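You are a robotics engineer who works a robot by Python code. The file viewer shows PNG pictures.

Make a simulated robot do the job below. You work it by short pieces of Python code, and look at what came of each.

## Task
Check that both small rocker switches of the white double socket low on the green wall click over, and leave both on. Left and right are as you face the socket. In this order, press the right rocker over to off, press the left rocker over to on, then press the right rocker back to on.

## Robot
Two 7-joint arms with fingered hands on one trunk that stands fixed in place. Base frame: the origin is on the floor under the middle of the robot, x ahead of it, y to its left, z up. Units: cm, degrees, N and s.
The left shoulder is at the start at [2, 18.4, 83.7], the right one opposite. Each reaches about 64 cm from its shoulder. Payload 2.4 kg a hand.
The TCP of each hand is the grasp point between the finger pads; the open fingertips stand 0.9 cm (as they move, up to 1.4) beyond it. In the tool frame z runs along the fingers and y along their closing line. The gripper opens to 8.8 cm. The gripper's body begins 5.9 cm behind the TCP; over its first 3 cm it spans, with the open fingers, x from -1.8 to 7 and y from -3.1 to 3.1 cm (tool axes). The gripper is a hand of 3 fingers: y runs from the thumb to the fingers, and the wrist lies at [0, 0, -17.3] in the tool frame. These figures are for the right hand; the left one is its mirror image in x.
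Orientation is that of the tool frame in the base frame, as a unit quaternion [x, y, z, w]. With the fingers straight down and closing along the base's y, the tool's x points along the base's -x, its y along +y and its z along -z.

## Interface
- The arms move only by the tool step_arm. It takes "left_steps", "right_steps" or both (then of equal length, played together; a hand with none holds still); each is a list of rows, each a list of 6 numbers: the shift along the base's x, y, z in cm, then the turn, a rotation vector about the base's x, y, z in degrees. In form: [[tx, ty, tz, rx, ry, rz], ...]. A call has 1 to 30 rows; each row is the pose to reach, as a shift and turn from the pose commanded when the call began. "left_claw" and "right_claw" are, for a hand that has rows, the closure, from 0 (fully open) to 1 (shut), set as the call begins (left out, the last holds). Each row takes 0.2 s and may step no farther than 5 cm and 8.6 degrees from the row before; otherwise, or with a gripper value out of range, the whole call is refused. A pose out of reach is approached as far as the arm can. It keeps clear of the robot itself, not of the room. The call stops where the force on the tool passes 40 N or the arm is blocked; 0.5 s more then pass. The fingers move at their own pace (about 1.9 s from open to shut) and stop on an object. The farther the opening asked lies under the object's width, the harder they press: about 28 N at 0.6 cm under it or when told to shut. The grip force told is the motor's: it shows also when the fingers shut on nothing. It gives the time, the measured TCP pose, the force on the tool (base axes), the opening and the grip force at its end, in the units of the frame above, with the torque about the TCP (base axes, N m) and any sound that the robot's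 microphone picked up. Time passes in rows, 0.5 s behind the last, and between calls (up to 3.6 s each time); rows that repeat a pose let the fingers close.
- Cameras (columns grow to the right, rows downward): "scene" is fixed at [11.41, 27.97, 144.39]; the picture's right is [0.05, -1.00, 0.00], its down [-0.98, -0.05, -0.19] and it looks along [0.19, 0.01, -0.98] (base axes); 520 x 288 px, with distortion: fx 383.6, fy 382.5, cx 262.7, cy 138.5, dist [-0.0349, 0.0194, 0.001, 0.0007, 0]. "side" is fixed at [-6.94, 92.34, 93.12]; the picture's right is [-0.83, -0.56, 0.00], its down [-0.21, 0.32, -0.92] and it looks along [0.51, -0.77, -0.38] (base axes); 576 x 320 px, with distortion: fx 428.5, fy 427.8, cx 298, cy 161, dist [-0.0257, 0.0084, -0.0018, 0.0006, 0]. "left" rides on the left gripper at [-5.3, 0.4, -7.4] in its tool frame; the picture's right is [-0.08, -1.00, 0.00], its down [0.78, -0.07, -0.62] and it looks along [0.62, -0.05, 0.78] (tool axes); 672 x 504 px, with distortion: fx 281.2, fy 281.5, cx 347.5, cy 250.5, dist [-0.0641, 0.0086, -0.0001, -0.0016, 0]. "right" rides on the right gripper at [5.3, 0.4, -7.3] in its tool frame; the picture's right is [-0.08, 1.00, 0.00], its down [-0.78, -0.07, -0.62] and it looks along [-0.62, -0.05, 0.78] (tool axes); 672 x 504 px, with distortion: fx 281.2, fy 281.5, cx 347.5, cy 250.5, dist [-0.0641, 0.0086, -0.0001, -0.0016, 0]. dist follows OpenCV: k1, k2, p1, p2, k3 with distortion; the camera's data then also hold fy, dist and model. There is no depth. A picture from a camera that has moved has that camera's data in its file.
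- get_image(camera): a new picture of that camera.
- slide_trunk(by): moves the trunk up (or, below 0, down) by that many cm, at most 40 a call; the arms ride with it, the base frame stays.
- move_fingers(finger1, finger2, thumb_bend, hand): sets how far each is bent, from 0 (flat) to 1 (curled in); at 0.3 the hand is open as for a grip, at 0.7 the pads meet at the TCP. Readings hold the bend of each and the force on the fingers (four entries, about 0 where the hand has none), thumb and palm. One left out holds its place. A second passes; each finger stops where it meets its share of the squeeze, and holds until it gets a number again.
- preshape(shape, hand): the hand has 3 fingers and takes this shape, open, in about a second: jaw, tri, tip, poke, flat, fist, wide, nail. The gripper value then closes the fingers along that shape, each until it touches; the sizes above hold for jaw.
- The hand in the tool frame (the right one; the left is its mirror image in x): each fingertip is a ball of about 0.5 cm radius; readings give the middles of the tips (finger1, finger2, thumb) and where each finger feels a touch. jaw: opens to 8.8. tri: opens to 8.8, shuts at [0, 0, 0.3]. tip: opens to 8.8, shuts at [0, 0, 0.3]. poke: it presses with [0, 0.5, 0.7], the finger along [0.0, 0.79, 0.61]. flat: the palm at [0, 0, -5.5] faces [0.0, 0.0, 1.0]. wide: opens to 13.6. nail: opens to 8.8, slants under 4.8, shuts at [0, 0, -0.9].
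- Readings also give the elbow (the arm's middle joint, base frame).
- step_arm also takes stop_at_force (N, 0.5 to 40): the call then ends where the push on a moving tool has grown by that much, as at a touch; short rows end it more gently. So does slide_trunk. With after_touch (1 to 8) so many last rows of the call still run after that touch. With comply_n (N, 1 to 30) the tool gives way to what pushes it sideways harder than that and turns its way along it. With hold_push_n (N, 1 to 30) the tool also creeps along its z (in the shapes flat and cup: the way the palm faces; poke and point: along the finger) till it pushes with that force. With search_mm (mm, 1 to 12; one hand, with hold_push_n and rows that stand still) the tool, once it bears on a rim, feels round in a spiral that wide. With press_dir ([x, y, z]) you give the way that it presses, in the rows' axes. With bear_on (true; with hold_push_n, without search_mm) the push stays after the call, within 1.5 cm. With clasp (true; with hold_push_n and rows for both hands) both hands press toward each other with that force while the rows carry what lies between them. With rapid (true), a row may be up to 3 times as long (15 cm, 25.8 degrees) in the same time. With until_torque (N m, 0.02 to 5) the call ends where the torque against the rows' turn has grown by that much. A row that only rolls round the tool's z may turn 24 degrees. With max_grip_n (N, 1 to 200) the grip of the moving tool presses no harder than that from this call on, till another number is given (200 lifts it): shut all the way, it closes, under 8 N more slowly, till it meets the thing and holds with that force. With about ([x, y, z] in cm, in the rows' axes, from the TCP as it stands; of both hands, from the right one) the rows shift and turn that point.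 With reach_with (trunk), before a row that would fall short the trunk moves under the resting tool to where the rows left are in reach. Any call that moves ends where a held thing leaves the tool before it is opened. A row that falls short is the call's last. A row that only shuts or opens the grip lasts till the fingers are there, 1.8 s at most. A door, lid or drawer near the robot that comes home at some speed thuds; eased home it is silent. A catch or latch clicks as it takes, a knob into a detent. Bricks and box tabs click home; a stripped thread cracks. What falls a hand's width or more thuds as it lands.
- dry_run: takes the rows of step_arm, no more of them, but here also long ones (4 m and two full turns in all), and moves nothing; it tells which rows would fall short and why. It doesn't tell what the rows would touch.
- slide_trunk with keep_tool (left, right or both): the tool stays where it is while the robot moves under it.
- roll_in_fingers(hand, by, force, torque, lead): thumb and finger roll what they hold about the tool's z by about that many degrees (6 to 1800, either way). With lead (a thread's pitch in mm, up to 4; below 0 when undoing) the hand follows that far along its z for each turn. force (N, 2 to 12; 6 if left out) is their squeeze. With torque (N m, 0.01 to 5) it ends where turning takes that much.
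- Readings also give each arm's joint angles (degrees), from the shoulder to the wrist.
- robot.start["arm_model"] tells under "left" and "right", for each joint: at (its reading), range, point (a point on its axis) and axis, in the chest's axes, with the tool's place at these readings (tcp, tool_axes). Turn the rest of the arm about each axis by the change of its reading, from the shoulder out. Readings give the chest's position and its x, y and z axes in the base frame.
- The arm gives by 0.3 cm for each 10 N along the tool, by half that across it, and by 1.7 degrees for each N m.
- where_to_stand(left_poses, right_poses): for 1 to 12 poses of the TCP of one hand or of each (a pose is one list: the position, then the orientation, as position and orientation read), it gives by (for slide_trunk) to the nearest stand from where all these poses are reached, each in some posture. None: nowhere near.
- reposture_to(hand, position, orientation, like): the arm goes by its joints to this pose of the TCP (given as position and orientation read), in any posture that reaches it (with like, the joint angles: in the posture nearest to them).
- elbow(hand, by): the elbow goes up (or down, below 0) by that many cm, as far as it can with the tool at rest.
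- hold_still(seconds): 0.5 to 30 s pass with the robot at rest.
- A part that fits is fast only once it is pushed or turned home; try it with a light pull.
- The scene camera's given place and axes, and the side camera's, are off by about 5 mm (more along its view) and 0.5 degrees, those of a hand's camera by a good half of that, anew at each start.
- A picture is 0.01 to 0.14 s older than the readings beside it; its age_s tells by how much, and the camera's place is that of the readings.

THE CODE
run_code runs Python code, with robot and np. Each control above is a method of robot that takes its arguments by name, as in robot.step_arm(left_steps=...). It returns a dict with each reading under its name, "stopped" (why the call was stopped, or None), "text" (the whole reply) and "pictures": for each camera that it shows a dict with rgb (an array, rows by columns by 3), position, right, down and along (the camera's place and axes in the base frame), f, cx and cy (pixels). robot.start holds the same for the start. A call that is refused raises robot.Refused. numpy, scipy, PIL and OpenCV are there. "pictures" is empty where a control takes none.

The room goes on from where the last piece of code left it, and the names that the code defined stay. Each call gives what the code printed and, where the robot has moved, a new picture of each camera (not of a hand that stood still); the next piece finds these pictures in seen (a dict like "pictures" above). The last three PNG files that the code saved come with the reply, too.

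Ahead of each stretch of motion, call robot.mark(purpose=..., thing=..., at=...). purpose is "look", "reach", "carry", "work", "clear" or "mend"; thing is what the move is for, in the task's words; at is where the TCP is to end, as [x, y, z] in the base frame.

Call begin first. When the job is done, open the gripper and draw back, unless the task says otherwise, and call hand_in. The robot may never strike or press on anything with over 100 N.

Request:
begin()

```text
The code runs in /workdir/runs/start0.
t: 0.0
left_position: [22.38, 34.33, 79.74]
left_orientation: [0.0, 1.0, 0.0, 0.0]
left_contact_force: [0.3, 0.1, 0.5]
left_wrist_torque: [-0.01, -0.03, 0.01]
left_opening: 8.81
left_finger_force: 0.0
left_shape: jaw
left_bend: [0.3, 0.3, 0.3]
left_finger forces: [0.0, 0.0, 0.0, 0.0, 0.0, 0.0]
left_fingertips: [[-0.88, 4.88, 0.29], [0.83, 4.89, 0.26], [0.01, -5.05, 0.26]]
left_joint angles: [162.1, -7.4, -50.3, 115.2, 21.3, -60.4, 31.0]
left_elbow: [10.88, 16.88, 105.9]
right_position: [32.54, 0.34, 75.55]
right_orientation: [0.0, 1.0, 0.0, 0.001]
right_contact_force: [0.5, 0.0, -0.8]
right_wrist_torque: [-0.01, -0.02, 0.02]
right_opening: 8.79
right_finger_force: 0.0
right_shape: jaw
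right_bend: [0.3, 0.3, 0.3]
right_finger forces: [0.0, 0.0, 0.0, 0.0, 0.0, 0.1]
right_fingertips: [[0.8, 4.94, 0.37], [-0.87, 4.89, 0.39], [-0.05, -5.01, 0.28]]
right_joint angles: [139.2, -2.4, 45.8, 87.1, -29.9, -63.9, -37.0]
right_elbow: [19.31, -15.56, 100.57]
trunk travel left (down, up): [-5.0, 78.0]
chest position: [0.08, -0.02, 83.71]
chest axes: [[1.0, 0.0, -0.0002], [0.0, 1.0, -0.0001], [0.0002, 0.0001, 1.0]]
at 0 s; pictures: scene, right, left, side
```

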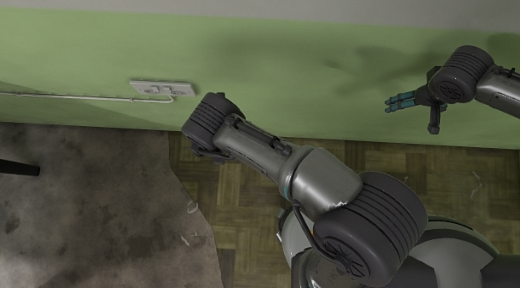

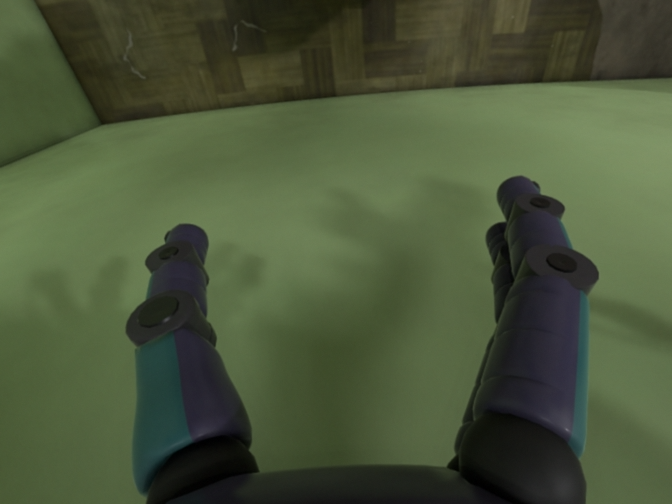

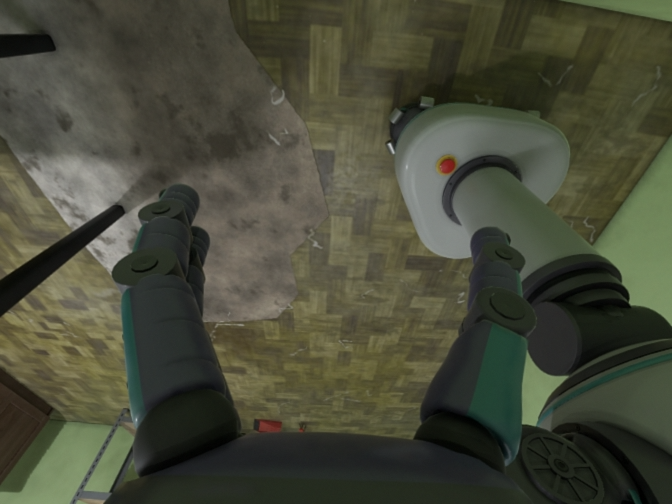

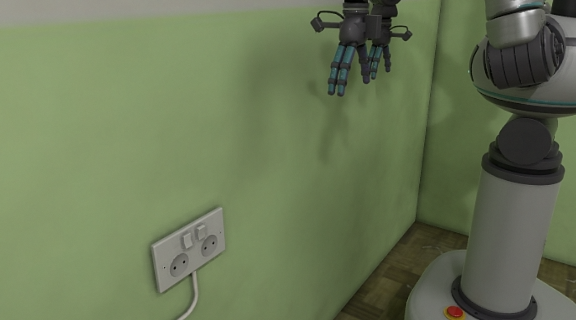

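```python
from PIL import Image
import cv2
P=robot.start['pictures']
print(robot.start.keys())
for k,v in P.items():
    print(k,{a:b for a,b in v.items() if a!='rgb'})
def crop(p,box,s,name):
    im=Image.fromarray(p['rgb']).crop(box)
    im=im.resize((im.width*s,im.height*s),Image.BICUBIC); im.save(name)
crop(P['side'],(140,195,240,305),9,'a.png')
crop(P['scene'],(120,65,210,115),10,'b.png')
print(robot.start['arm_model'])
```

```text
dict_keys(['stopped', 'text', 't', 'left_position', 'left_orientation', 'left_contact_force', 'left_wrist_torque', 'left_opening', 'left_finger_force', 'left_shape', 'left_bend', 'left_finger forces', 'left_fingertips', 'left_joint angles', 'left_elbow', 'right_position', 'right_orientation', 'right_contact_force', 'right_wrist_torque', 'right_opening', 'right_finger_force', 'right_shape', 'right_bend', 'right_finger forces', 'right_fingertips', 'right_joint angles', 'right_elbow', 'trunk travel left (down, up)', 'chest position', 'chest axes', 'pictures', 'arm_model'])
scene {'position': array([ 11.41,  27.97, 144.39]), 'right': array([ 0.0538, -0.9986,  0.    ]), 'down': array([-0.9797, -0.0528, -0.1936]), 'along': array([ 0.1933,  0.0104, -0.9811]), 'f': 383.6, 'cx': 262.7, 'cy': 138.5, 'fy': 382.5, 'dist': array([-0.0349,  0.0194,  0.001 ,  0.0007,  0.    ]), 'model': 'radial', 'age_s': 0.092}
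right {'position': array([27.24,  0.86, 82.82]), 'right': array([8.310e-02, 9.965e-01, 9.000e-04]), 'down': array([ 0.7802, -0.0656,  0.6222]), 'along': array([ 0.62 , -0.051, -0.783]), 'f': 281.2, 'cx': 347.5, 'cy': 250.5, 'fy': 281.5, 'dist': array([-0.0641,  0.0086, -0.0001, -0.0016,  0.    ]), 'model': 'radial', 'age_s': 0.049}
left {'position': array([27.7 , 34.92, 87.15]), 'right': array([ 0.0845, -0.9964,  0.0015]), 'down': array([-0.7806, -0.0652,  0.6217]), 'along': array([-0.6194, -0.0537, -0.7833]), 'f': 281.2, 'cx': 347.5, 'cy': 250.5, 'fy': 281.5, 'dist': array([-0.0641,  0.0086, -0.0001, -0.0016,  0.    ]), 'model': 'radial', 'age_s': 0.053}
side {'position': array([-6.94, 92.34, 93.12]), 'right': array([-0.8308, -0.5566,  0.    ]), 'down': array([-0.2132,  0.3183, -0.9237]), 'along': array([ 0.5141, -0.7674, -0.3831]), 'f': 428.5, 'cx': 298.0, 'cy': 161.0, 'fy': 427.8, 'dist': array([-0.0257,  0.0084, -0.0018,  0.0006,  0.    ]), 'model': 'radial', 'age_s': 0.087}
{'left': {'at': [162.06, -7.43, -50.26, 115.15, 21.27, -60.43, 31.05], 'range': [[-66.0, 170.0], [-23.0, 147.0], [-147.0, 147.0], [2.0, 144.0], [-164.0, 164.0], [-115.0, 115.0], [-172.0, 172.0]], 'point': [[1.98, 12.31, 0.02], [1.98, 18.43, 0.02], [4.17, 17.5, 6.8], [10.96, 17.33, 22.33], [15.56, 23.13, 20.96], [22.3, 34.32, 13.56], [22.3, 34.32, 8.06]], 'axis': [[0.0, -1.0, -0.0001], [-0.9515, 0.0, 0.3077], [-0.3052, 0.1295, -0.9435], [-0.7062, 0.6339, 0.3154], [-0.4486, -0.7452, 0.4933], [0.8568, -0.5157, 0.0002], [-0.0003, -0.0001, 1.0]], 'slides': [False, False, False, False, False, False, False], 'tcp': [22.3, 34.33, -3.75], 'tool_axes': [[-1.0, 0.0, -0.0003], [0.0, 1.0, 0.0001], [0.0003, 0.0001, -1.0]]}, 'right': {'at': [139.18, -2.37, 45.81, 87.08, -29.91, -63.9, -36.98], 'range': [[-66.0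, 170.0], [-23.0, 147.0], [-147.0, 147.0], [2.0, 144.0], [-164.0, 164.0], [-115.0, 115.0], [-172.0, 172.0]], 'point': [[1.98, -12.32, 0.02], [1.98, -18.44, 0.02], [6.67, -18.14, 5.45], [18.93, -15.57, 16.86], [24.39, -10.49, 15.8], [32.51, 0.29, 9.21], [32.52, 0.29, 3.71]], 'axis': [[0.0, -1.0, -0.0001], [0.7569, 0.0001, -0.6535], [0.6529, 0.0413, 0.7563], [-0.5616, 0.6964, 0.4468], [0.5408, 0.7176, -0.4388], [0.7991, -0.6012, 0.0015], [0.0019, 0.0001, -1.0]], 'slides': [False, False, False, False, False, False, False], 'tcp': [32.55, 0.29, -8.1], 'tool_axes': [[-1.0, -0.0005, -0.0019], [-0.0005, 1.0, 0.0001], [0.0019, 0.0001, -1.0]]}}
at 0 s; pictures: a.png, b.png
```

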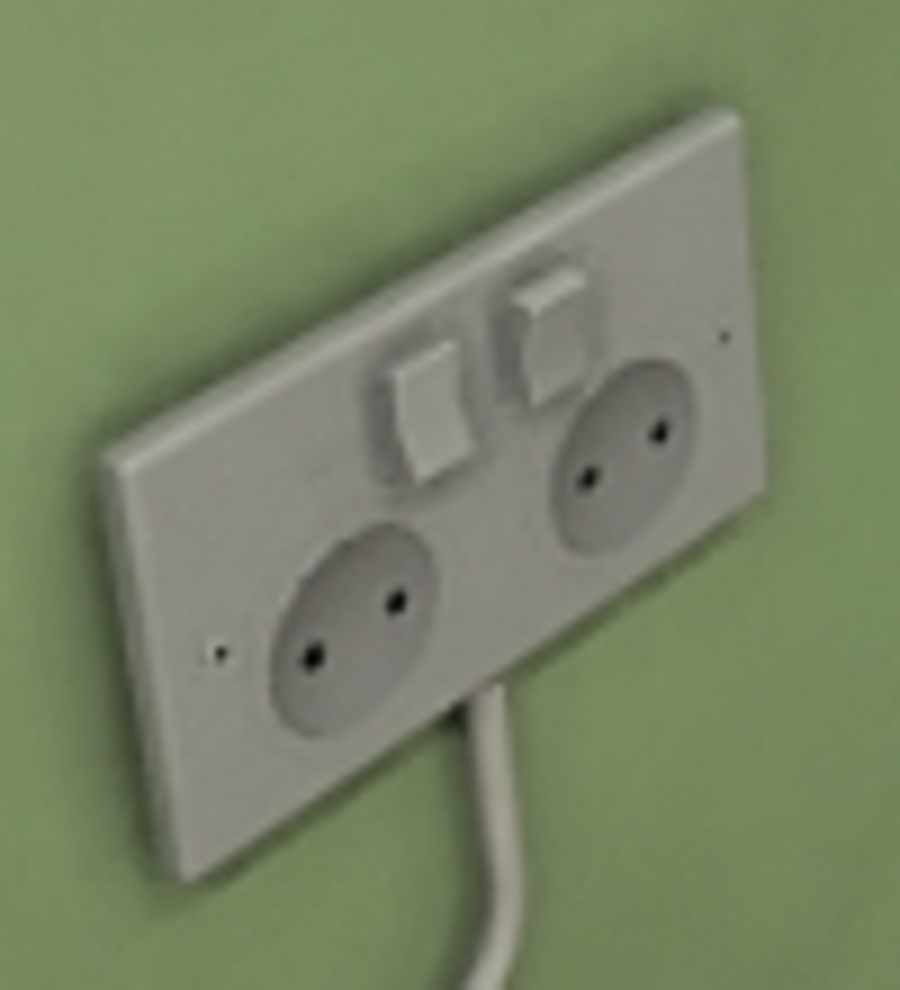

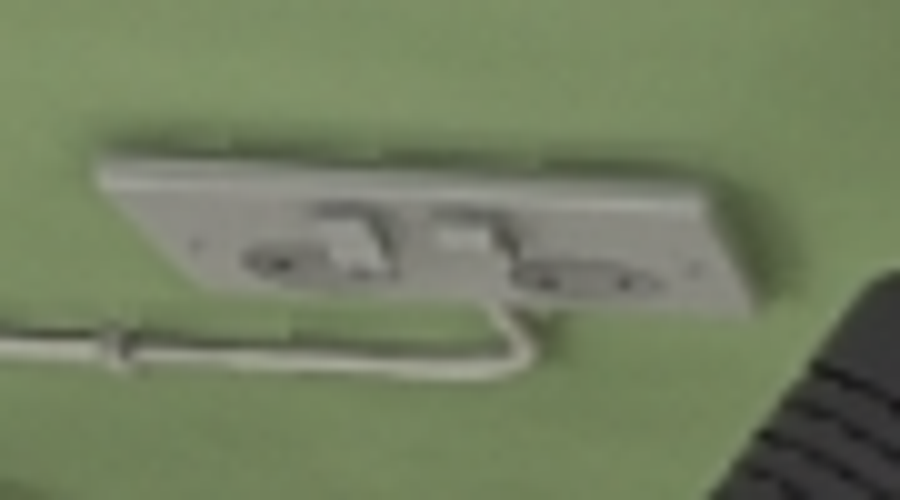

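```python
from scipy.spatial.transform import Rotation as Rot
def Kof(p): return np.array([[p['f'],0,p['cx']],[0,p['fy'],p['cy']],[0,0,1]])
def Rof(p): return np.array([p['right'],p['down'],p['along']])
def ray(p,uv):
    n=cv2.undistortPoints(np.array([[uv]],float),Kof(p),np.array(p['dist']))[0,0]
    d=Rof(p).T@np.array([n[0],n[1],1]); return np.array(p['position']),d/np.linalg.norm(d)
def proj(p,X):
    X=np.atleast_2d(X).astype(float); c=(X-p['position'])@Rof(p).T
    return cv2.projectPoints(c,np.zeros(3),np.zeros(3),Kof(p),np.array(p['dist']))[0][:,0]
def tri(rs):
    A=np.zeros((3,3));b=np.zeros(3)
    for o,d in rs:
        M=np.eye(3)-np.outer(d,d);A+=M;b+=M@o
    X=np.linalg.solve(A,b)
    return X,[round(float(np.linalg.norm(np.cross(X-o,d))),2) for o,d in rs]
sa=lambda u,v:(140+u/9-.5,195+v/9-.5)
sb=lambda u,v:(120+u/10-.5,65+v/10-.5)
pts={'TL':((125,472),(103,190)),'TR':((741,122),(706,217)),'BR':((768,488),(757,316)),'BL':((188,882),(205,290)),
'screwL':((221,653),(196,245)),'screwR':((724,337),(695,269)),'h1':((314,657),(281,264)),'h3':((588,478),(550,279)),'h4':((660,432),(626,283)),
'Rtop':((556,294),(468,244)),'Lbot':((447,463),(358,268))}
for k,(a,b) in pts.items():
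    X,e=tri([ray(P['side'],sa(*a)),ray(P['scene'],sb(*b))]);print(k,X.round(2),e)
# wall foot line
for uv in [(10,122),(100,127),(170,131),(400,143),(510,149)]:
    o,d=ray(P['scene'],uv);print((o-d*o[2]/d[2]).round(1))
```

```text
TL [39.73 60.83 58.15] [0.36, 0.36]
TR [39.79 46.49 58.  ] [0.38, 0.38]
BR [39.8  46.65 49.89] [0.47, 0.47]
BL [39.78 60.93 49.99] [0.45, 0.45]
screwL [39.62 59.8  54.09] [0.51, 0.51]
screwR [39.76 47.51 53.82] [0.45, 0.45]
h1 [39.58 58.01 52.94] [0.53, 0.53]
h3 [39.65 51.34 52.8 ] [0.44, 0.44]
h4 [39.66 49.44 52.76] [0.43, 0.43]
Rtop [39.   52.2  57.39] [0.42, 0.42]
Lbot [38.78 55.27 55.64] [0.47, 0.47]
[ 41.2 128.8   0. ]
[41.  92.9  0. ]
[40.9 65.4  0. ]
[ 41.  -23.3   0. ]
[ 40.9 -65.9   0. ]
at 0 s; pictures: none, as the robot has not moved
```

```python
robot.mark(purpose="reach",thing="right rocker switch",at=[34,52.2,57])
r=robot.preshape(shape="poke",hand="left")
print(r['text'])
```

```text
t: 1.6
left_position: [22.38, 34.33, 79.74]
left_orientation: [0.0, 1.0, 0.0, 0.0]
left_contact_force: [-1.3, -0.4, 0.1]
left_wrist_torque: [-0.02, -0.02, 0.0]
left_opening: 0.02
left_finger_force: 0.1
left_shape: poke
left_bend: [0.8, 0.8, 0.97]
left_finger forces: [0.0, 0.0, 0.0, 0.0, 0.0, 0.1]
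left_fingertips: [[-0.73, 0.6, -1.86], [0.85, 0.6, -1.91], [-0.02, 0.32, 0.1]]
left_joint angles: [162.1, -7.4, -50.3, 115.2, 21.3, -60.4, 31.0]
left_elbow: [10.88, 16.88, 105.9]
right_position: [32.54, 0.34, 75.55]
right_orientation: [0.0, 1.0, 0.0, 0.001]
right_contact_force: [0.7, 0.8, 0.1]
right_wrist_torque: [0.02, -0.02, 0.02]
right_opening: 8.79
right_finger_force: 0.1
right_shape: jaw
right_bend: [0.3, 0.3, 0.3]
right_finger forces: [0.0, 0.1, 0.1, 0.0, 0.1, 0.0]
right_fingertips: [[0.8, 4.94, 0.37], [-0.87, 4.89, 0.39], [-0.05, -5.01, 0.28]]
right_joint angles: [139.2, -2.4, 45.8, 87.1, -29.9, -63.9, -37.0]
right_elbow: [19.31, -15.56, 100.57]
trunk travel left (down, up): [-5.0, 78.0]
chest position: [0.08, -0.02, 83.71]
chest axes: [[1.0, 0.0, -0.0002], [0.0, 1.0, -0.0001], [0.0002, 0.0001, 1.0]]
at 2 s; pictures: scene, left, side
```

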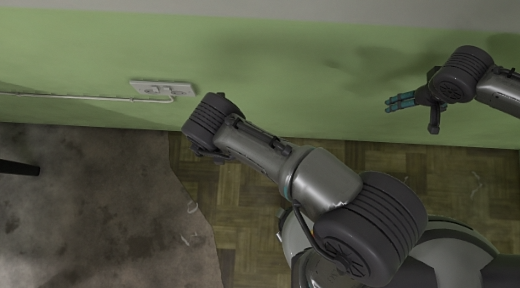

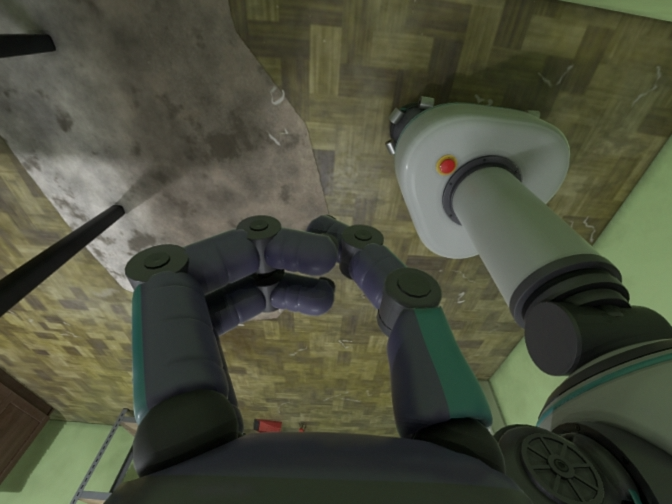

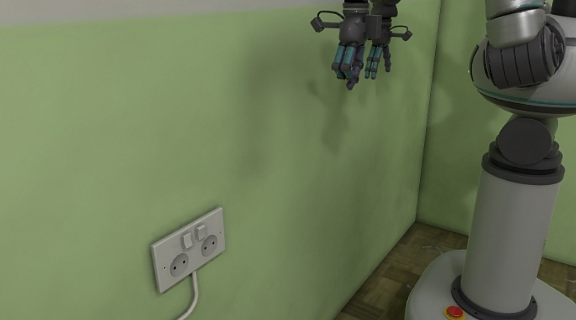

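```python
p=seen['left']
crop(p,(110,190,460,350),3,'a.png')
def pose(r): return np.array(r['left_position']),Rot.from_quat(r['left_orientation'])
p0,R0=pose(r)
def ontool(uv,x):
    o,d=ray(p,uv); o=R0.inv().apply(o-p0); d=R0.inv().apply(d); return (o+d*(x-o[0])/d[0]).round(2)
for n,uv,x in [('k1',(259,226),-1.45),('k1top',(259,216),-1.45),('k2',(157,263),-1.6),('k2top',(157,246),-1.6),('tj',(364,235),-0.65),('tjtop',(364,226),-0.65),('tj2',(413,286),-0.8),('tip',(323,229),0),('f1',(320,254),-0.8)]:
    print(n,ontool(uv,x))
print(proj(p,p0+R0.apply([[-.02,.32,.1],[-.73,.6,-1.86],[.85,.6,-1.91]])))
def att(yaw,pitch,roll):
    # roll 0: tool y up
    B=Rot.from_matrix(np.array([[0,1,0],[0,0,1],[1,0,0]]).T)
    return Rot.from_euler('ZYX',[yaw,pitch,roll],degrees=True)*B
for a in [(0,10,0),(10,10,0),(15,15,0),(20,10,0),(20,15,0),(10,20,-90),(15,15,-45),(25,0,180),(20,10,90)]:
    R=att(*a)
    ps=[list(np.array(t)-R.apply([0,.32,.1]))+list(R.as_quat()) for t in [(39,55.2,55.7),(39,52.2,55.7),(35,52.2,57)]]
    w=robot.where_to_stand(left_poses=ps)
    print(a,R.inv().apply([1,0,0]).round(2),w['text'])
```

```text
k1 [-1.45  2.38 -1.8 ]
k1top [-1.45  2.49 -1.35]
k2 [-1.6   3.91 -3.47]
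k2top [-1.6   4.17 -2.97]
tj [-0.65 -0.3  -0.73]
tjtop [-0.65 -0.32 -0.25]
tj2 [-0.8  -1.32 -2.85]
tip [0.   0.95 0.39]
f1 [-0.8   0.89 -1.91]
[[341.69917235 234.73487239]
 [331.63525171 255.66287078]
 [328.87486806 298.75744413]]
(0, 10, 0) [0.   0.17 0.98] by: None
(10, 10, 0) [-0.17  0.17  0.97] by: None
(15, 15, 0) [-0.26  0.25  0.93] by: None
(20, 10, 0) [-0.34  0.16  0.93] by: None
(20, 15, 0) [-0.34  0.24  0.91] by: None
(10, 20, -90) [-0.34 -0.17  0.93] by: None
(15, 15, -45) [-0.36 -0.01  0.93] by: None
(25, 0, 180) [0.42 0.   0.91] by: None
(20, 10, 90) [0.16 0.34 0.93] by: None
at 2 s; pictures: scene, side, a.png
```

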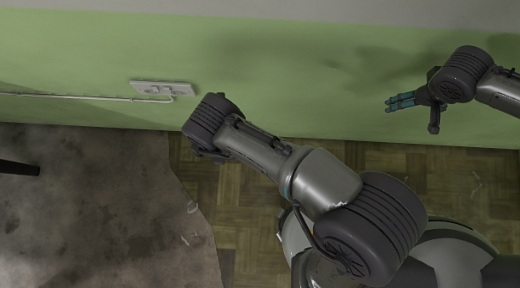

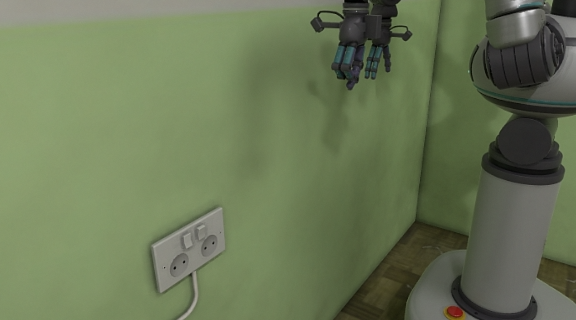

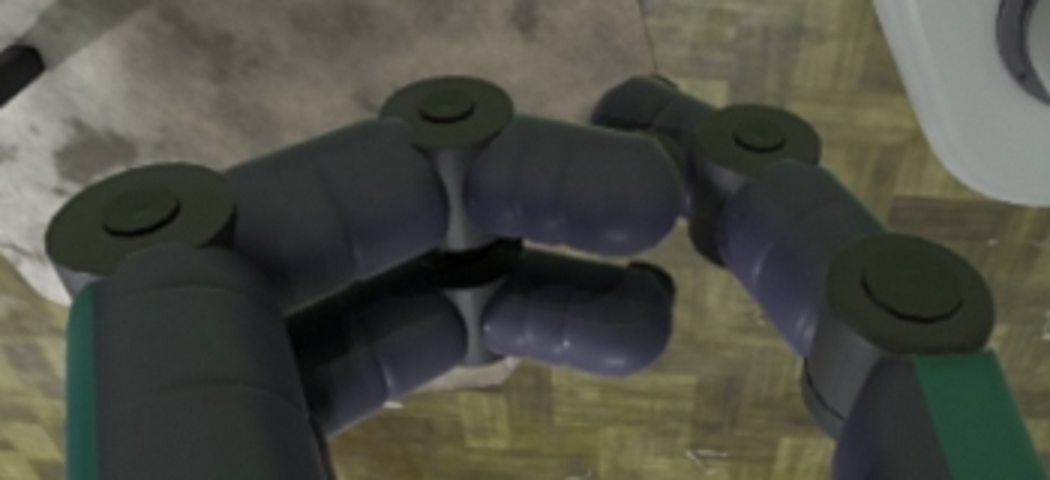

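```python
from scipy.optimize import least_squares
AM=robot.start['arm_model']['left']
def fk(q,chest=np.array([0.08,-0.02,83.71])):
    T=np.eye(4); pts=[]
    for i in range(7):
        a=np.array(AM['axis'][i]);a/=np.linalg.norm(a);pt=np.array(AM['point'][i])
        pts.append(T[:3,:3]@pt+T[:3,3]+chest)
        Rm=Rot.from_rotvec(a*np.radians(q[i]-AM['at'][i])).as_matrix()
        M=np.eye(4);M[:3,:3]=Rm;M[:3,3]=pt-Rm@pt;T=T@M
    return T[:3,:3]@AM['tcp']+T[:3,3]+chest,Rot.from_matrix(T[:3,:3]@np.array(AM['tool_axes']).T),np.array(pts)
rg=np.array(AM['range'])
for e in [2,20,30,45,60,90]:
    q=list(AM['at']);q[3]=e;pp=fk(q)[2];print(e,np.linalg.norm(pp[5]-pp[1]).round(1))
def ik(pos,R,q0,dz=0):
    ch=np.array([0.08,-0.02,83.71+dz])
    def f(q):
        a,b,_=fk(q,ch);return np.r_[a-pos,(b*R.inv()).as_rotvec()*20,(q-q0)*0.001]
    s=least_squares(f,np.clip(q0,rg[:,0]+2,rg[:,1]-2),bounds=(rg[:,0]+1,rg[:,1]-1))
    return s.x,np.linalg.norm(s.fun[:6])
q0=np.array(AM['at'])
for a in [(10,10,0),(20,15,0),(25,20,0),(30,20,0),(30,25,0),(20,30,0)]:
    R=att(*a);pos=np.array((39,55.2,55.7))-R.apply([0,.32,.1])
    q,e=ik(pos,R,q0,-4);print(a,q.round(),round(e,2),np.linalg.norm(pos-R.apply([0,0,17.3])-[2.06,18.4,79.7]).round(1))
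    rv=(R*R0.inv()).as_rotvec(degrees=True)
    print(robot.dry_run(left_steps=[list(pos-p0)+list(rv)])['text'])
```

```text
2 46.1
20 46.2
30 45.8
45 44.5
60 42.5
90 36.3
(10, 10, 0) [ 68.  38. -40.  43. -14.  72.  54.] 0.0 44.7
left hand would fall short: row 1 (row 1: the arm is stretched; short by 0.4 cm and 1.0 degrees; the last pose is in reach with the trunk moved by -5.0 cm; with reach_with the robot looks for a place from which the rows are in reach)
left fingertips at the last pose, as now bent (base frame): [[37.2, 54.1, 56.5], [36.9, 55.7, 56.5], [39.0, 55.2, 55.8]]
(20, 15, 0) [ 83.  37. -33.  60. -21.  64.  44.] 0.0 42.4
every row is in reach
left fingertips at the last pose, as now bent (base frame): [[37.5, 53.8, 56.6], [36.9, 55.3, 56.6], [39.0, 55.2, 55.8]]
(25, 20, 0) [ 92.  37. -30.  66. -25.  55.  39.] 0.0 41.4
every row is in reach
left fingertips at the last pose, as now bent (base frame): [[37.7, 53.7, 56.8], [37.0, 55.2, 56.8], [39.0, 55.2, 55.8]]
(30, 20, 0) [ 92.  34. -30.  69. -18.  53.  37.] 0.0 40.8
every row is in reach
left fingertips at the last pose, as now bent (base frame): [[37.8, 53.6, 56.8], [37.0, 55.0, 56.8], [39.0, 55.2, 55.8]]
(30, 25, 0) [ 98.  38. -27.  70. -26.  46.  35.] 0.0 40.7
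every row is in reach
left fingertips at the last pose, as now bent (base frame): [[37.9, 53.7, 56.9], [37.1, 55.1, 56.9], [39.0, 55.2, 55.8]]
(20, 30, 0) [ 99.  43. -27.  64. -48.  45.  46.] 0.0 41.9
every row is in reach
left fingertips at the last pose, as now bent (base frame): [[37.7, 53.9, 57.1], [37.2, 55.4, 57.1], [39.0, 55.2, 55.8]]
at 2 s; pictures: scene, side
```

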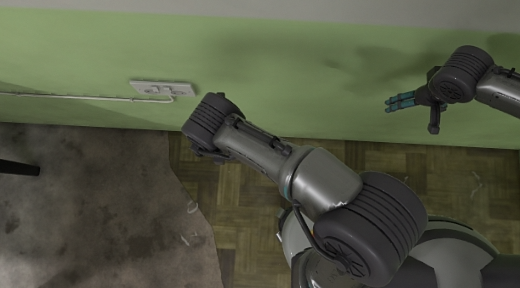

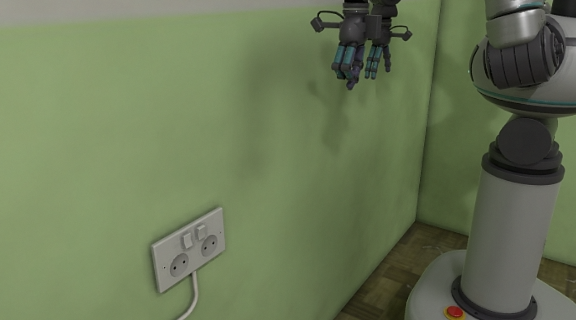

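```python
TIP=np.array([0,.45,.15])
RW=att(20,16,0)
cmd_p,cmd_R=p0.copy(),R0
def rows_to(pos,R,n):
    rv=(R*cmd_R.inv()).as_rotvec(degrees=True);d=np.array(pos)-cmd_p
    t=np.arange(1,n+1)/n; s=0.4*t+0.6*(3*t**2-2*t**3)
    return [list(map(float,np.r_[d*k,rv*k])) for k in s]
tgt=np.array([33.5,52.2,56.9])-RW.apply(TIP)
rows=rows_to(tgt,RW,20)
print(np.linalg.norm(rows[-1][3:]))
d=robot.dry_run(left_steps=rows);print(d['text'])
if 'every row is in reach' in d['text']:
    robot.mark(purpose="reach",thing="right rocker switch",at=list(map(float,tgt)))
    r=robot.step_arm(left_steps=rows);print(r['text']);cmd_p,cmd_R=tgt.copy(),RW
```

```text
98.28137244226839
every row is in reach
left fingertips at the last pose, as now bent (base frame): [[31.9, 50.8, 57.8], [31.4, 52.3, 57.8], [33.4, 52.2, 56.9]]
t: 6.1
left_position: [33.21, 52.18, 56.66]
left_orientation: [0.458, 0.655, 0.492, 0.345]
left_contact_force: [0.7, -0.2, -0.1]
left_wrist_torque: [0.0, -0.01, 0.0]
left_opening: 0.02
left_finger_force: 0.0
left_shape: poke
left_bend: [0.81, 0.81, 0.34]
left_finger forces: [0.0, 0.1, 0.0, 0.0, 0.0, 0.0]
left_fingertips: [[-0.78, 0.65, -2.27], [0.83, 0.68, -2.23], [-0.07, 0.08, 0.29]]
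left_joint angles: [155.8, 110.0, -8.5, 78.0, -77.9, 21.6, -21.7]
left_elbow: [0.78, 40.72, 74.79]
right_position: [32.55, 0.36, 75.53]
right_orientation: [0.0, 1.0, 0.0, 0.001]
right_contact_force: [0.3, -0.5, -0.2]
right_wrist_torque: [-0.01, -0.02, 0.0]
right_opening: 8.79
right_finger_force: 0.1
right_shape: jaw
right_bend: [0.3, 0.3, 0.3]
right_finger forces: [0.0, 0.0, 0.0, 0.0, 0.1, 0.0]
right_fingertips: [[0.8, 4.94, 0.37], [-0.87, 4.89, 0.39], [-0.05, -5.01, 0.28]]
right_joint angles: [139.0, -2.4, 45.7, 87.1, -30.0, -63.7, -37.0]
right_elbow: [18.88, -15.51, 100.46]
left joints allow a turn about the tool's z of: [150.0, -360.0]
trunk travel left (down, up): [-5.0, 78.0]
chest position: [-0.05, 0.02, 83.71]
chest axes: [[1.0, 0.0, -0.0002], [0.0, 1.0, -0.0002], [0.0002, 0.0002, 1.0]]
at 6 s; pictures: scene, left, side
```

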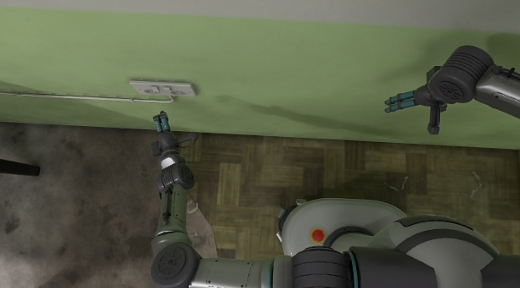

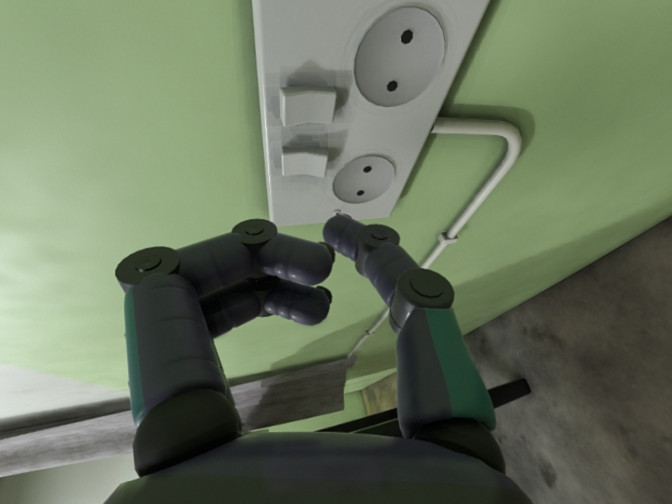

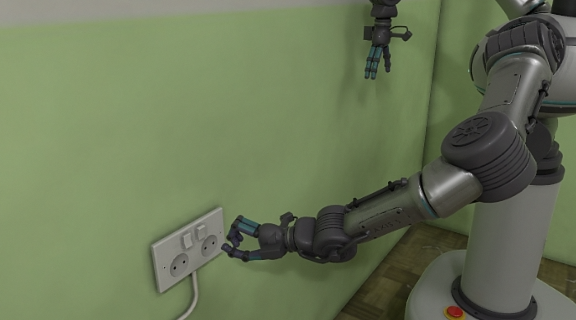

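```python
S1=dict(seen); r1=r
crop(seen['left'],(240,0,480,270),4,'a.png')
crop(seen['side'],(140,195,280,305),8,'b.png')
crop(seen['scene'],(120,65,210,165),9,'c.png')
p1,R1=pose(r)
tips=p1+R1.apply(r['left_fingertips']);print(tips)
for c in ['left','side','scene']: print(c,proj(seen[c],tips))
print({a:b for a,b in seen['left'].items() if a!='rgb'})
```

```text
[[31.59717029 50.76389774 57.91588006]
 [31.08992529 52.2926415  57.93153259]
 [33.51659879 52.2172051  56.65639922]]
left [[315.23138778 275.76387107]
 [313.59893947 317.31837341]
 [339.56489833 238.14707032]]
side [[239.80088936 233.43833109]
 [235.62282646 238.93605195]
 [224.48007696 240.91478829]]
scene [[169.50369293 120.34474733]
 [162.74347838 122.10661273]
 [165.50909155 113.46482042]]
{'position': array([28.72, 44.78, 58.91]), 'right': array([-0.232 , -0.1749, -0.9568]), 'down': array([-0.8447,  0.524 ,  0.109 ]), 'along': array([ 0.4823,  0.8336, -0.2693]), 'f': 281.2, 'cx': 347.5, 'cy': 250.5, 'fy': 281.5, 'dist': array([-0.0641,  0.0086, -0.0001, -0.0016,  0.    ]), 'model': 'radial', 'age_s': 0.028}
at 6 s; pictures: a.png, b.png, c.png
```

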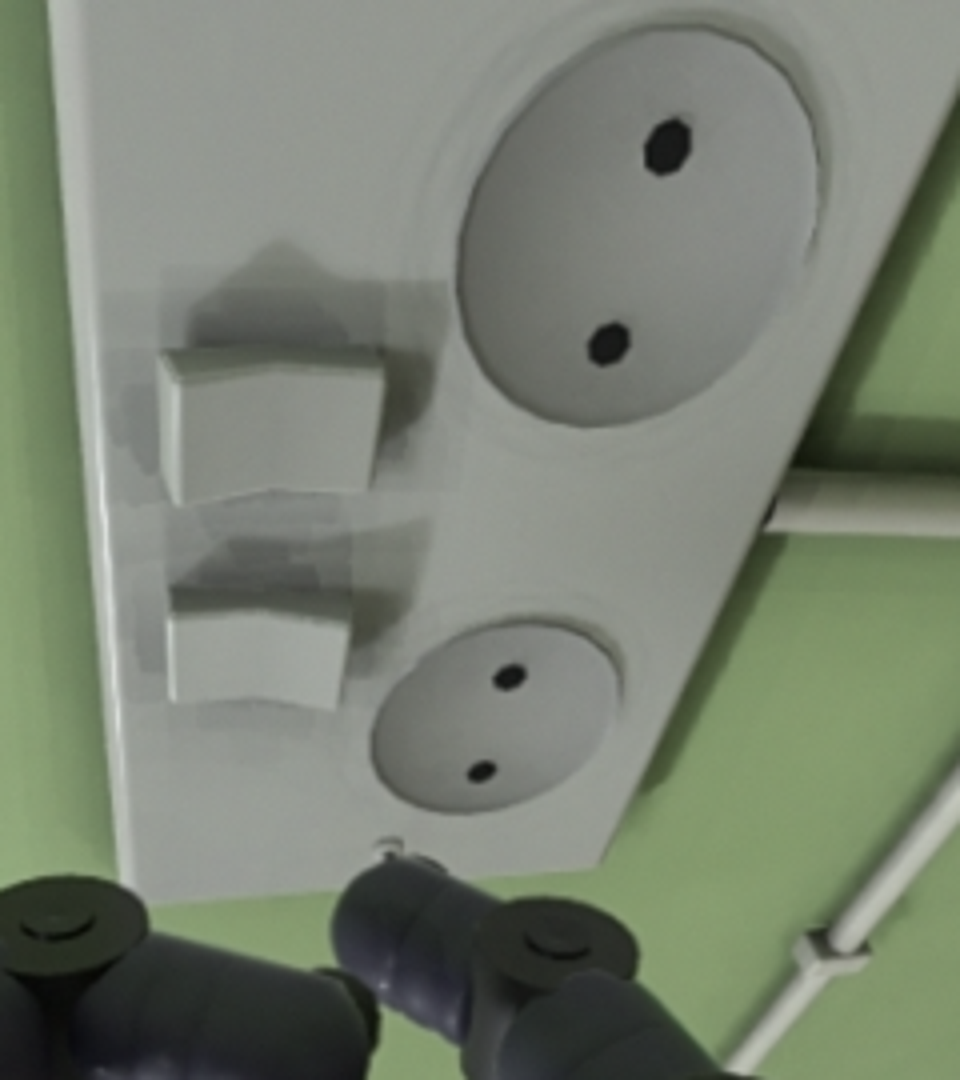

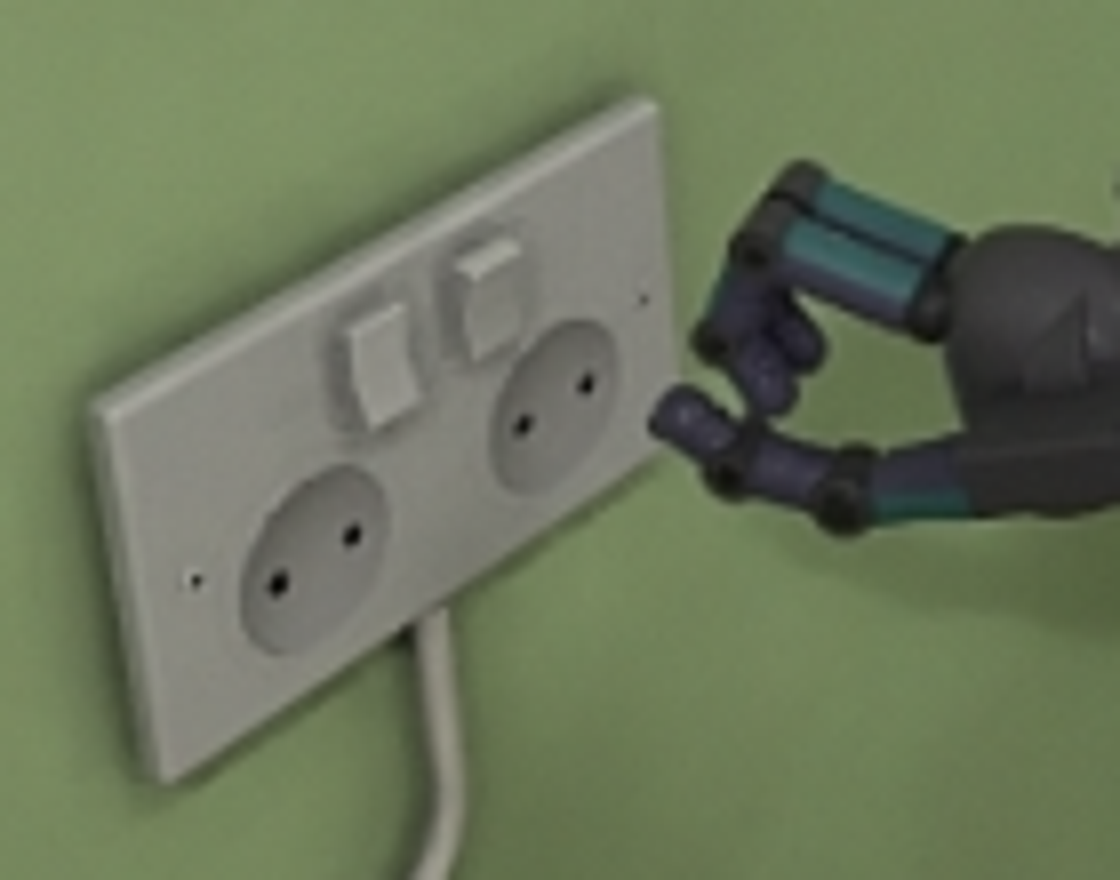

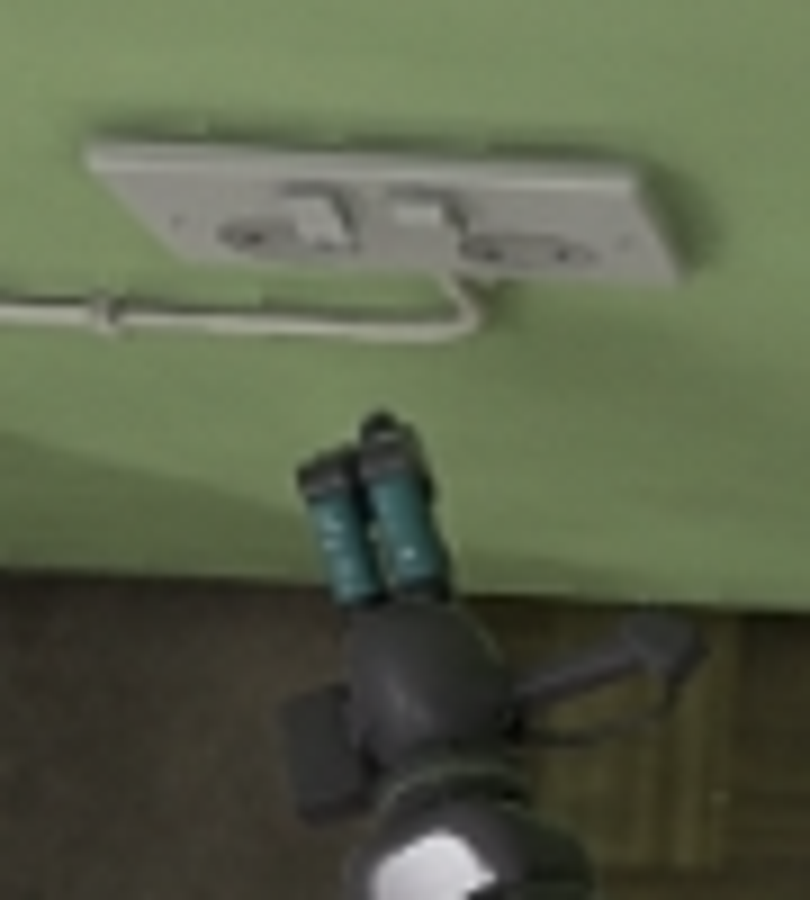

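```python
la=lambda u,v:(240+u/4-.5,v/4-.5)
s8=lambda u,v:(140+u/8-.5,195+v/8-.5)
c9=lambda u,v:(120+u/9-.5,65+v/9-.5)
# parameters of the socket
names=['X','Y','Z','yaw','hz','hy','hd','sy','ry','rw','rt','rb','rm','xo','xi','xm','W','H']
x0=np.array([39.7,53.7,54,0,-1.1,3.3,.95,6.1,1.5,.65,3.5,1.5,2.5,.7,.3,.35,7.2,4.1])
def model(v):
    g=dict(zip(names,v));o=np.array([g['X'],g['Y'],g['Z']]);Rz=Rot.from_euler('z',g['yaw'],degrees=True)
    m={'h1':(-.05,g['hy']+g['hd'],g['hz']),'h2':(-.05,g['hy']-g['hd'],g['hz']),'h3':(-.05,-g['hy']+g['hd'],g['hz']),'h4':(-.05,-g['hy']-g['hd'],g['hz']),
    'sL':(-.05,g['sy'],0),'sR':(-.05,-g['sy'],0),'TL':(0,g['W'],g['H']),'TR':(0,-g['W'],g['H']),'BL':(0,g['W'],-g['H']),'BR':(0,-g['W'],-g['H'])}
    for s,n,xt,xb in [(1,'L',g['xi'],g['xo']),(-1,'R',g['xo'],g['xi'])]:
        for t,k in [(1,'l'),(-1,'r')]:
            y=s*g['ry']+t*g['rw']
            m[n+'t'+k]=(-xt,y,g['rt']);m[n+'b'+k]=(-xb,y,g['rb']);m[n+'m'+k]=(-g['xm'],y,g['rm'])
    return {k:o+Rz.apply(a) for k,a in m.items()}
obs={'left':{'h4':la(668,147),'h3':la(608,344),'h2':la(510,677),'h1':la(482,771),'sL':la(390,852),'BL':la(600,865),'TL':la(135,905),
 'Rtr':la(181,383),'Rtl':la(184,504),'Rbr':la(384,365),'Rbl':la(370,490),'Rmr':la(280,371),'Rml':la(275,490),
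 'Ltr':la(172,613),'Ltl':la(173,701),'Lbr':la(350,624),'Lbl':la(335,709),'Lmr':la(258,611),'Lml':la(255,698)},
'side':{'h1':sa(314,657),'h2':sa(397,602),'h3':sa(588,478),'h4':sa(660,432),'sL':sa(221,653),'sR':sa(724,337),'TL':sa(125,472),'TR':sa(741,122),'BR':sa(768,488),'BL':sa(188,882),
 'Ltl':sa(397,378),'Ltr':sa(453,345),'Lbl':sa(422,479),'Lbr':sa(473,447),'Rtl':sa(529,312),'Rtr':sa(585,281),'Rbl':sa(537,405)},
'scene':{'TL':sb(103,190),'TR':sb(706,217),'BR':sb(757,316),'BL':sb(205,290),'sL':sb(196,245),'sR':sb(695,269),'h1':sb(281,264),'h3':sb(550,279),'h4':sb(626,283)}}
tipobs={'left':[(0,(316,264),3),(1,(313,306),3),(2,la(392,925),1.5)],'side':[(2,s8(684,413),.5),(0,s8(800,345),1),(1,s8(768,385),1)],'scene':[(2,c9(381,433),.6)]}
def adj(p,d):
    q=dict(p);Rm=Rof(p);q['position']=np.array(p['position'])+Rm.T@d[:3]
    R2=Rot.from_rotvec(d[3:],degrees=True).as_matrix()@Rm;q['right'],q['down'],q['along']=R2;return q
cams=['left','side','scene'];n=len(names)
def res(v):
    m=model(v[:n]);out=[v[3]/1.0]
    for i,c in enumerate(cams):
        d=v[n+6*i:n+6*i+6];q=adj(S1[c],d)
        out+=list(d/(np.array([.25,.25,.35,.3,.3,.3]) if c=='left' else np.array([.5,.5,.8,.5,.5,.5])))
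        for k,uv in obs[c].items():
            s=(.6 if c=='left' else .3)*(2.5 if k in('TL','TR','BL','BR') else 1)
            out+=list((proj(q,m[k])[0]-uv)/s)
        for j,uv,s in tipobs[c]: out+=list((proj(q,tips[j])[0]-uv)/s)
    return np.array(out)
sol=least_squares(res,np.r_[x0,np.zeros(18)],loss='soft_l1')
sd=np.sqrt(np.diag(np.linalg.inv(sol.jac.T@sol.jac)))
print({k:(round(a,2),round(b,2)) for k,a,b in zip(names,sol.x,sd)});print(sol.x[n:].reshape(3,6).round(2),np.sqrt(np.mean(sol.fun**2)))
M=model(sol.x[:n])
for k in M:
    if k[0] in 'LR':print(k,M[k].round(2))
for i,c in enumerate(cams):
    q=adj(S1[c],sol.x[n+6*i:n+6*i+6]);print(c,[(proj(q,tips[j])[0]-uv).round(1) for j,uv,s in tipobs[c]])
```

```text
{'X': (np.float64(39.81), np.float64(0.09)), 'Y': (np.float64(53.02), np.float64(0.07)), 'Z': (np.float64(54.26), np.float64(0.08)), 'yaw': (np.float64(0.22), np.float64(0.31)), 'hz': (np.float64(-1.17), np.float64(0.04)), 'hy': (np.float64(3.32), np.float64(0.03)), 'hd': (np.float64(0.96), np.float64(0.02)), 'sy': (np.float64(6.13), np.float64(0.06)), 'ry': (np.float64(1.48), np.float64(0.02)), 'rw': (np.float64(0.67), np.float64(0.01)), 'rt': (np.float64(3.48), np.float64(0.05)), 'rb': (np.float64(1.45), np.float64(0.04)), 'rm': (np.float64(2.49), np.float64(0.05)), 'xo': (np.float64(0.77), np.float64(0.04)), 'xi': (np.float64(0.51), np.float64(0.04)), 'xm': (np.float64(0.53), np.float64(0.04)), 'W': (np.float64(7.15), np.float64(0.09)), 'H': (np.float64(4.13), np.float64(0.06))}
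[[-0.01  0.27 -0.05 -0.1  -0.25  0.02]
 [ 0.07 -0.11 -0.51 -0.57  0.01 -0.04]
 [ 0.05 -0.02  0.26  0.09 -0.44  0.17]] 0.8357901489589004
Ltl [39.29 55.17 57.74]
Lbl [39.03 55.17 55.71]
Lml [39.27 55.17 56.75]
Ltr [39.3  53.83 57.74]
Lbr [39.03 53.83 55.71]
Lmr [39.28 53.83 56.75]
Rtl [39.04 52.21 57.74]
Rbl [39.3  52.21 55.71]
Rml [39.28 52.21 56.75]
Rtr [39.04 50.87 57.74]
Rbr [39.31 50.87 55.71]
Rmr [39.29 50.87 56.75]
left [array([-1.5,  0.9]), array([-0.3,  1.8]), array([ 1.1, -0.2])]
side [array([-0.4, -0.7]), array([0.4, 0.4]), array([0.2, 0.8])]
scene [array([ 0.1, -0.1])]
at 6 s; pictures: none, as the robot has not moved
```

```python
TIP=np.array([-0.03,0.08,0.29])
def tcp(ball): return np.array(ball,float)-RW.apply(TIP)
def brief(r):
    print('\n'.join(l for l in r['text'].split('\n') if not l.startswith(('right_','chest','trunk'))))
    p,R=pose(r);print('ball',(p+R.apply(r['left_fingertips'][2])).round(2),'stopped',r['stopped'])
tgt=tcp([37.6,51.54,57.42])
rows=rows_to(tgt,RW,5)
robot.mark(purpose="reach",thing="right rocker switch",at=list(map(float,tgt)))
r=robot.step_arm(left_steps=rows);brief(r);cmd_p=tgt.copy()
DL=sol.x[n:n+6];DS=sol.x[n+6:n+12]
def overlay(r,name='a.png'):
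    q=adj(r['pictures']['left'],DL);box=(240,110,440,300);s=5
    im=np.array(Image.fromarray(q['rgb']).crop(box).resize((1000,950),Image.BICUBIC))
    p,R=pose(r)
    for X,c in [(M[k],(255,0,0)) for k in M]+[(p+R.apply(r['left_fingertips'][2]),(255,255,0))]:
        u,v=proj(q,X)[0];cv2.circle(im,(int((u+.5-box[0])*s),int((v+.5-box[1])*s)),3,c,-1)
    Image.fromarray(im).save(name)
    crop(r['pictures']['side'],(165,205,245,275),12,'b.png')
overlay(r)
```

```text
t: 7.6
left_position: [37.25, 51.39, 57.63]
left_orientation: [0.458, 0.655, 0.492, 0.346]
left_contact_force: [1.1, -0.7, 0.4]
left_wrist_torque: [-0.01, 0.01, -0.02]
left_opening: 0.02
left_finger_force: 0.0
left_shape: poke
left_bend: [0.81, 0.81, 0.34]
left_finger forces: [0.0, 0.0, 0.0, 0.0, 0.0, 0.0]
left_fingertips: [[-0.78, 0.65, -2.27], [0.83, 0.68, -2.23], [-0.07, 0.08, 0.29]]
left_joint angles: [169.6, 117.1, -7.3, 75.1, -61.7, 11.3, -48.0]
left_elbow: [2.54, 39.51, 72.12]
left joints allow a turn about the tool's z of: [120.0, -280.0]
ball [37.56 51.43 57.63] stopped None
Traceback (most recent call last):
  File "code9", line 20, in <module>
    overlay(r)
    ~~~~~~~^^^
  File "code9", line 13, in overlay
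    q=adj(r['pictures']['left'],DL);box=(240,110,440,300);s=5
          ~~~~~~~~~~~~~^^^^^^^^
KeyError: 'left'
at 8 s; pictures: scene, left, side
```

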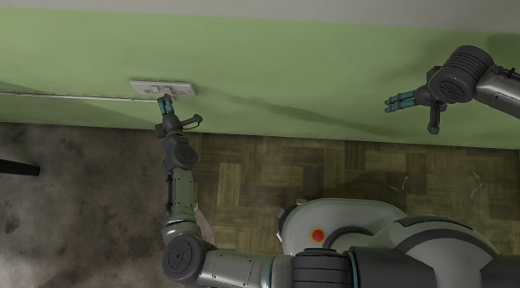

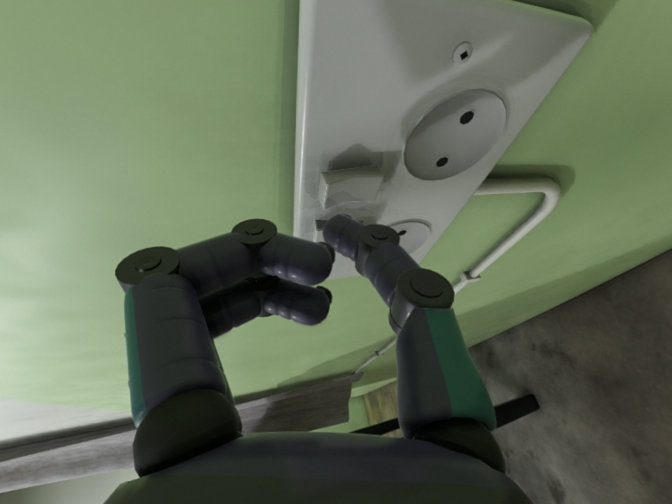

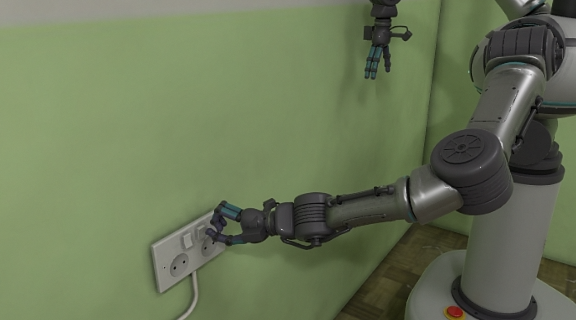

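```python
def overlay(pics,r,name='a.png'):
    q=adj(pics['left'],DL);box=(240,110,440,300);s=5
    im=np.array(Image.fromarray(q['rgb']).crop(box).resize((1000,950),Image.BICUBIC))
    p,R=pose(r)
    for X,c in [(M[k],(255,0,0)) for k in M]+[(p+R.apply(r['left_fingertips'][2]),(255,255,0))]:
        u,v=proj(q,X)[0];cv2.circle(im,(int((u+.5-box[0])*s),int((v+.5-box[1])*s)),3,c,-1)
    Image.fromarray(im).save(name)
    crop(pics['side'],(165,205,245,275),12,'b.png')
g=robot.get_image(camera='left');print(g.keys());print(g['text'])
print(seen['left']['position'],g['pictures']['left']['position'])
S2=dict(seen)
overlay(seen,r)
print(tgt, fk(r['left_joint angles'],np.array(r['chest position']))[0])
print(robot.dry_run(left_steps=[[.5*k,0,0,0,0,0] for k in (1,2,3)])['text'])
```

```text
dict_keys(['stopped', 'text', 'taken', 'pictures'])
taken
[32.52 44.05 60.02] [32.52 44.05 60.02]
[37.30706399 51.46530535 57.4230339 ] [37.21275387 51.43654782 57.6639786 ]
left hand would fall short: row 1, 2, 3 (row 1: joint 1 at its end (1 is at the shoulder); short by 0.5 cm and 0.0 degrees; another posture of the arm reaches the last pose; with reach_with the robot looks for a place from which the rows are in reach)
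left fingertips at the last pose, as now bent (base frame): [[37.2, 50.1, 58.9], [36.7, 51.6, 58.9], [39.0, 51.6, 57.5]]
at 8 s; pictures: scene, side, a.png, b.png
```

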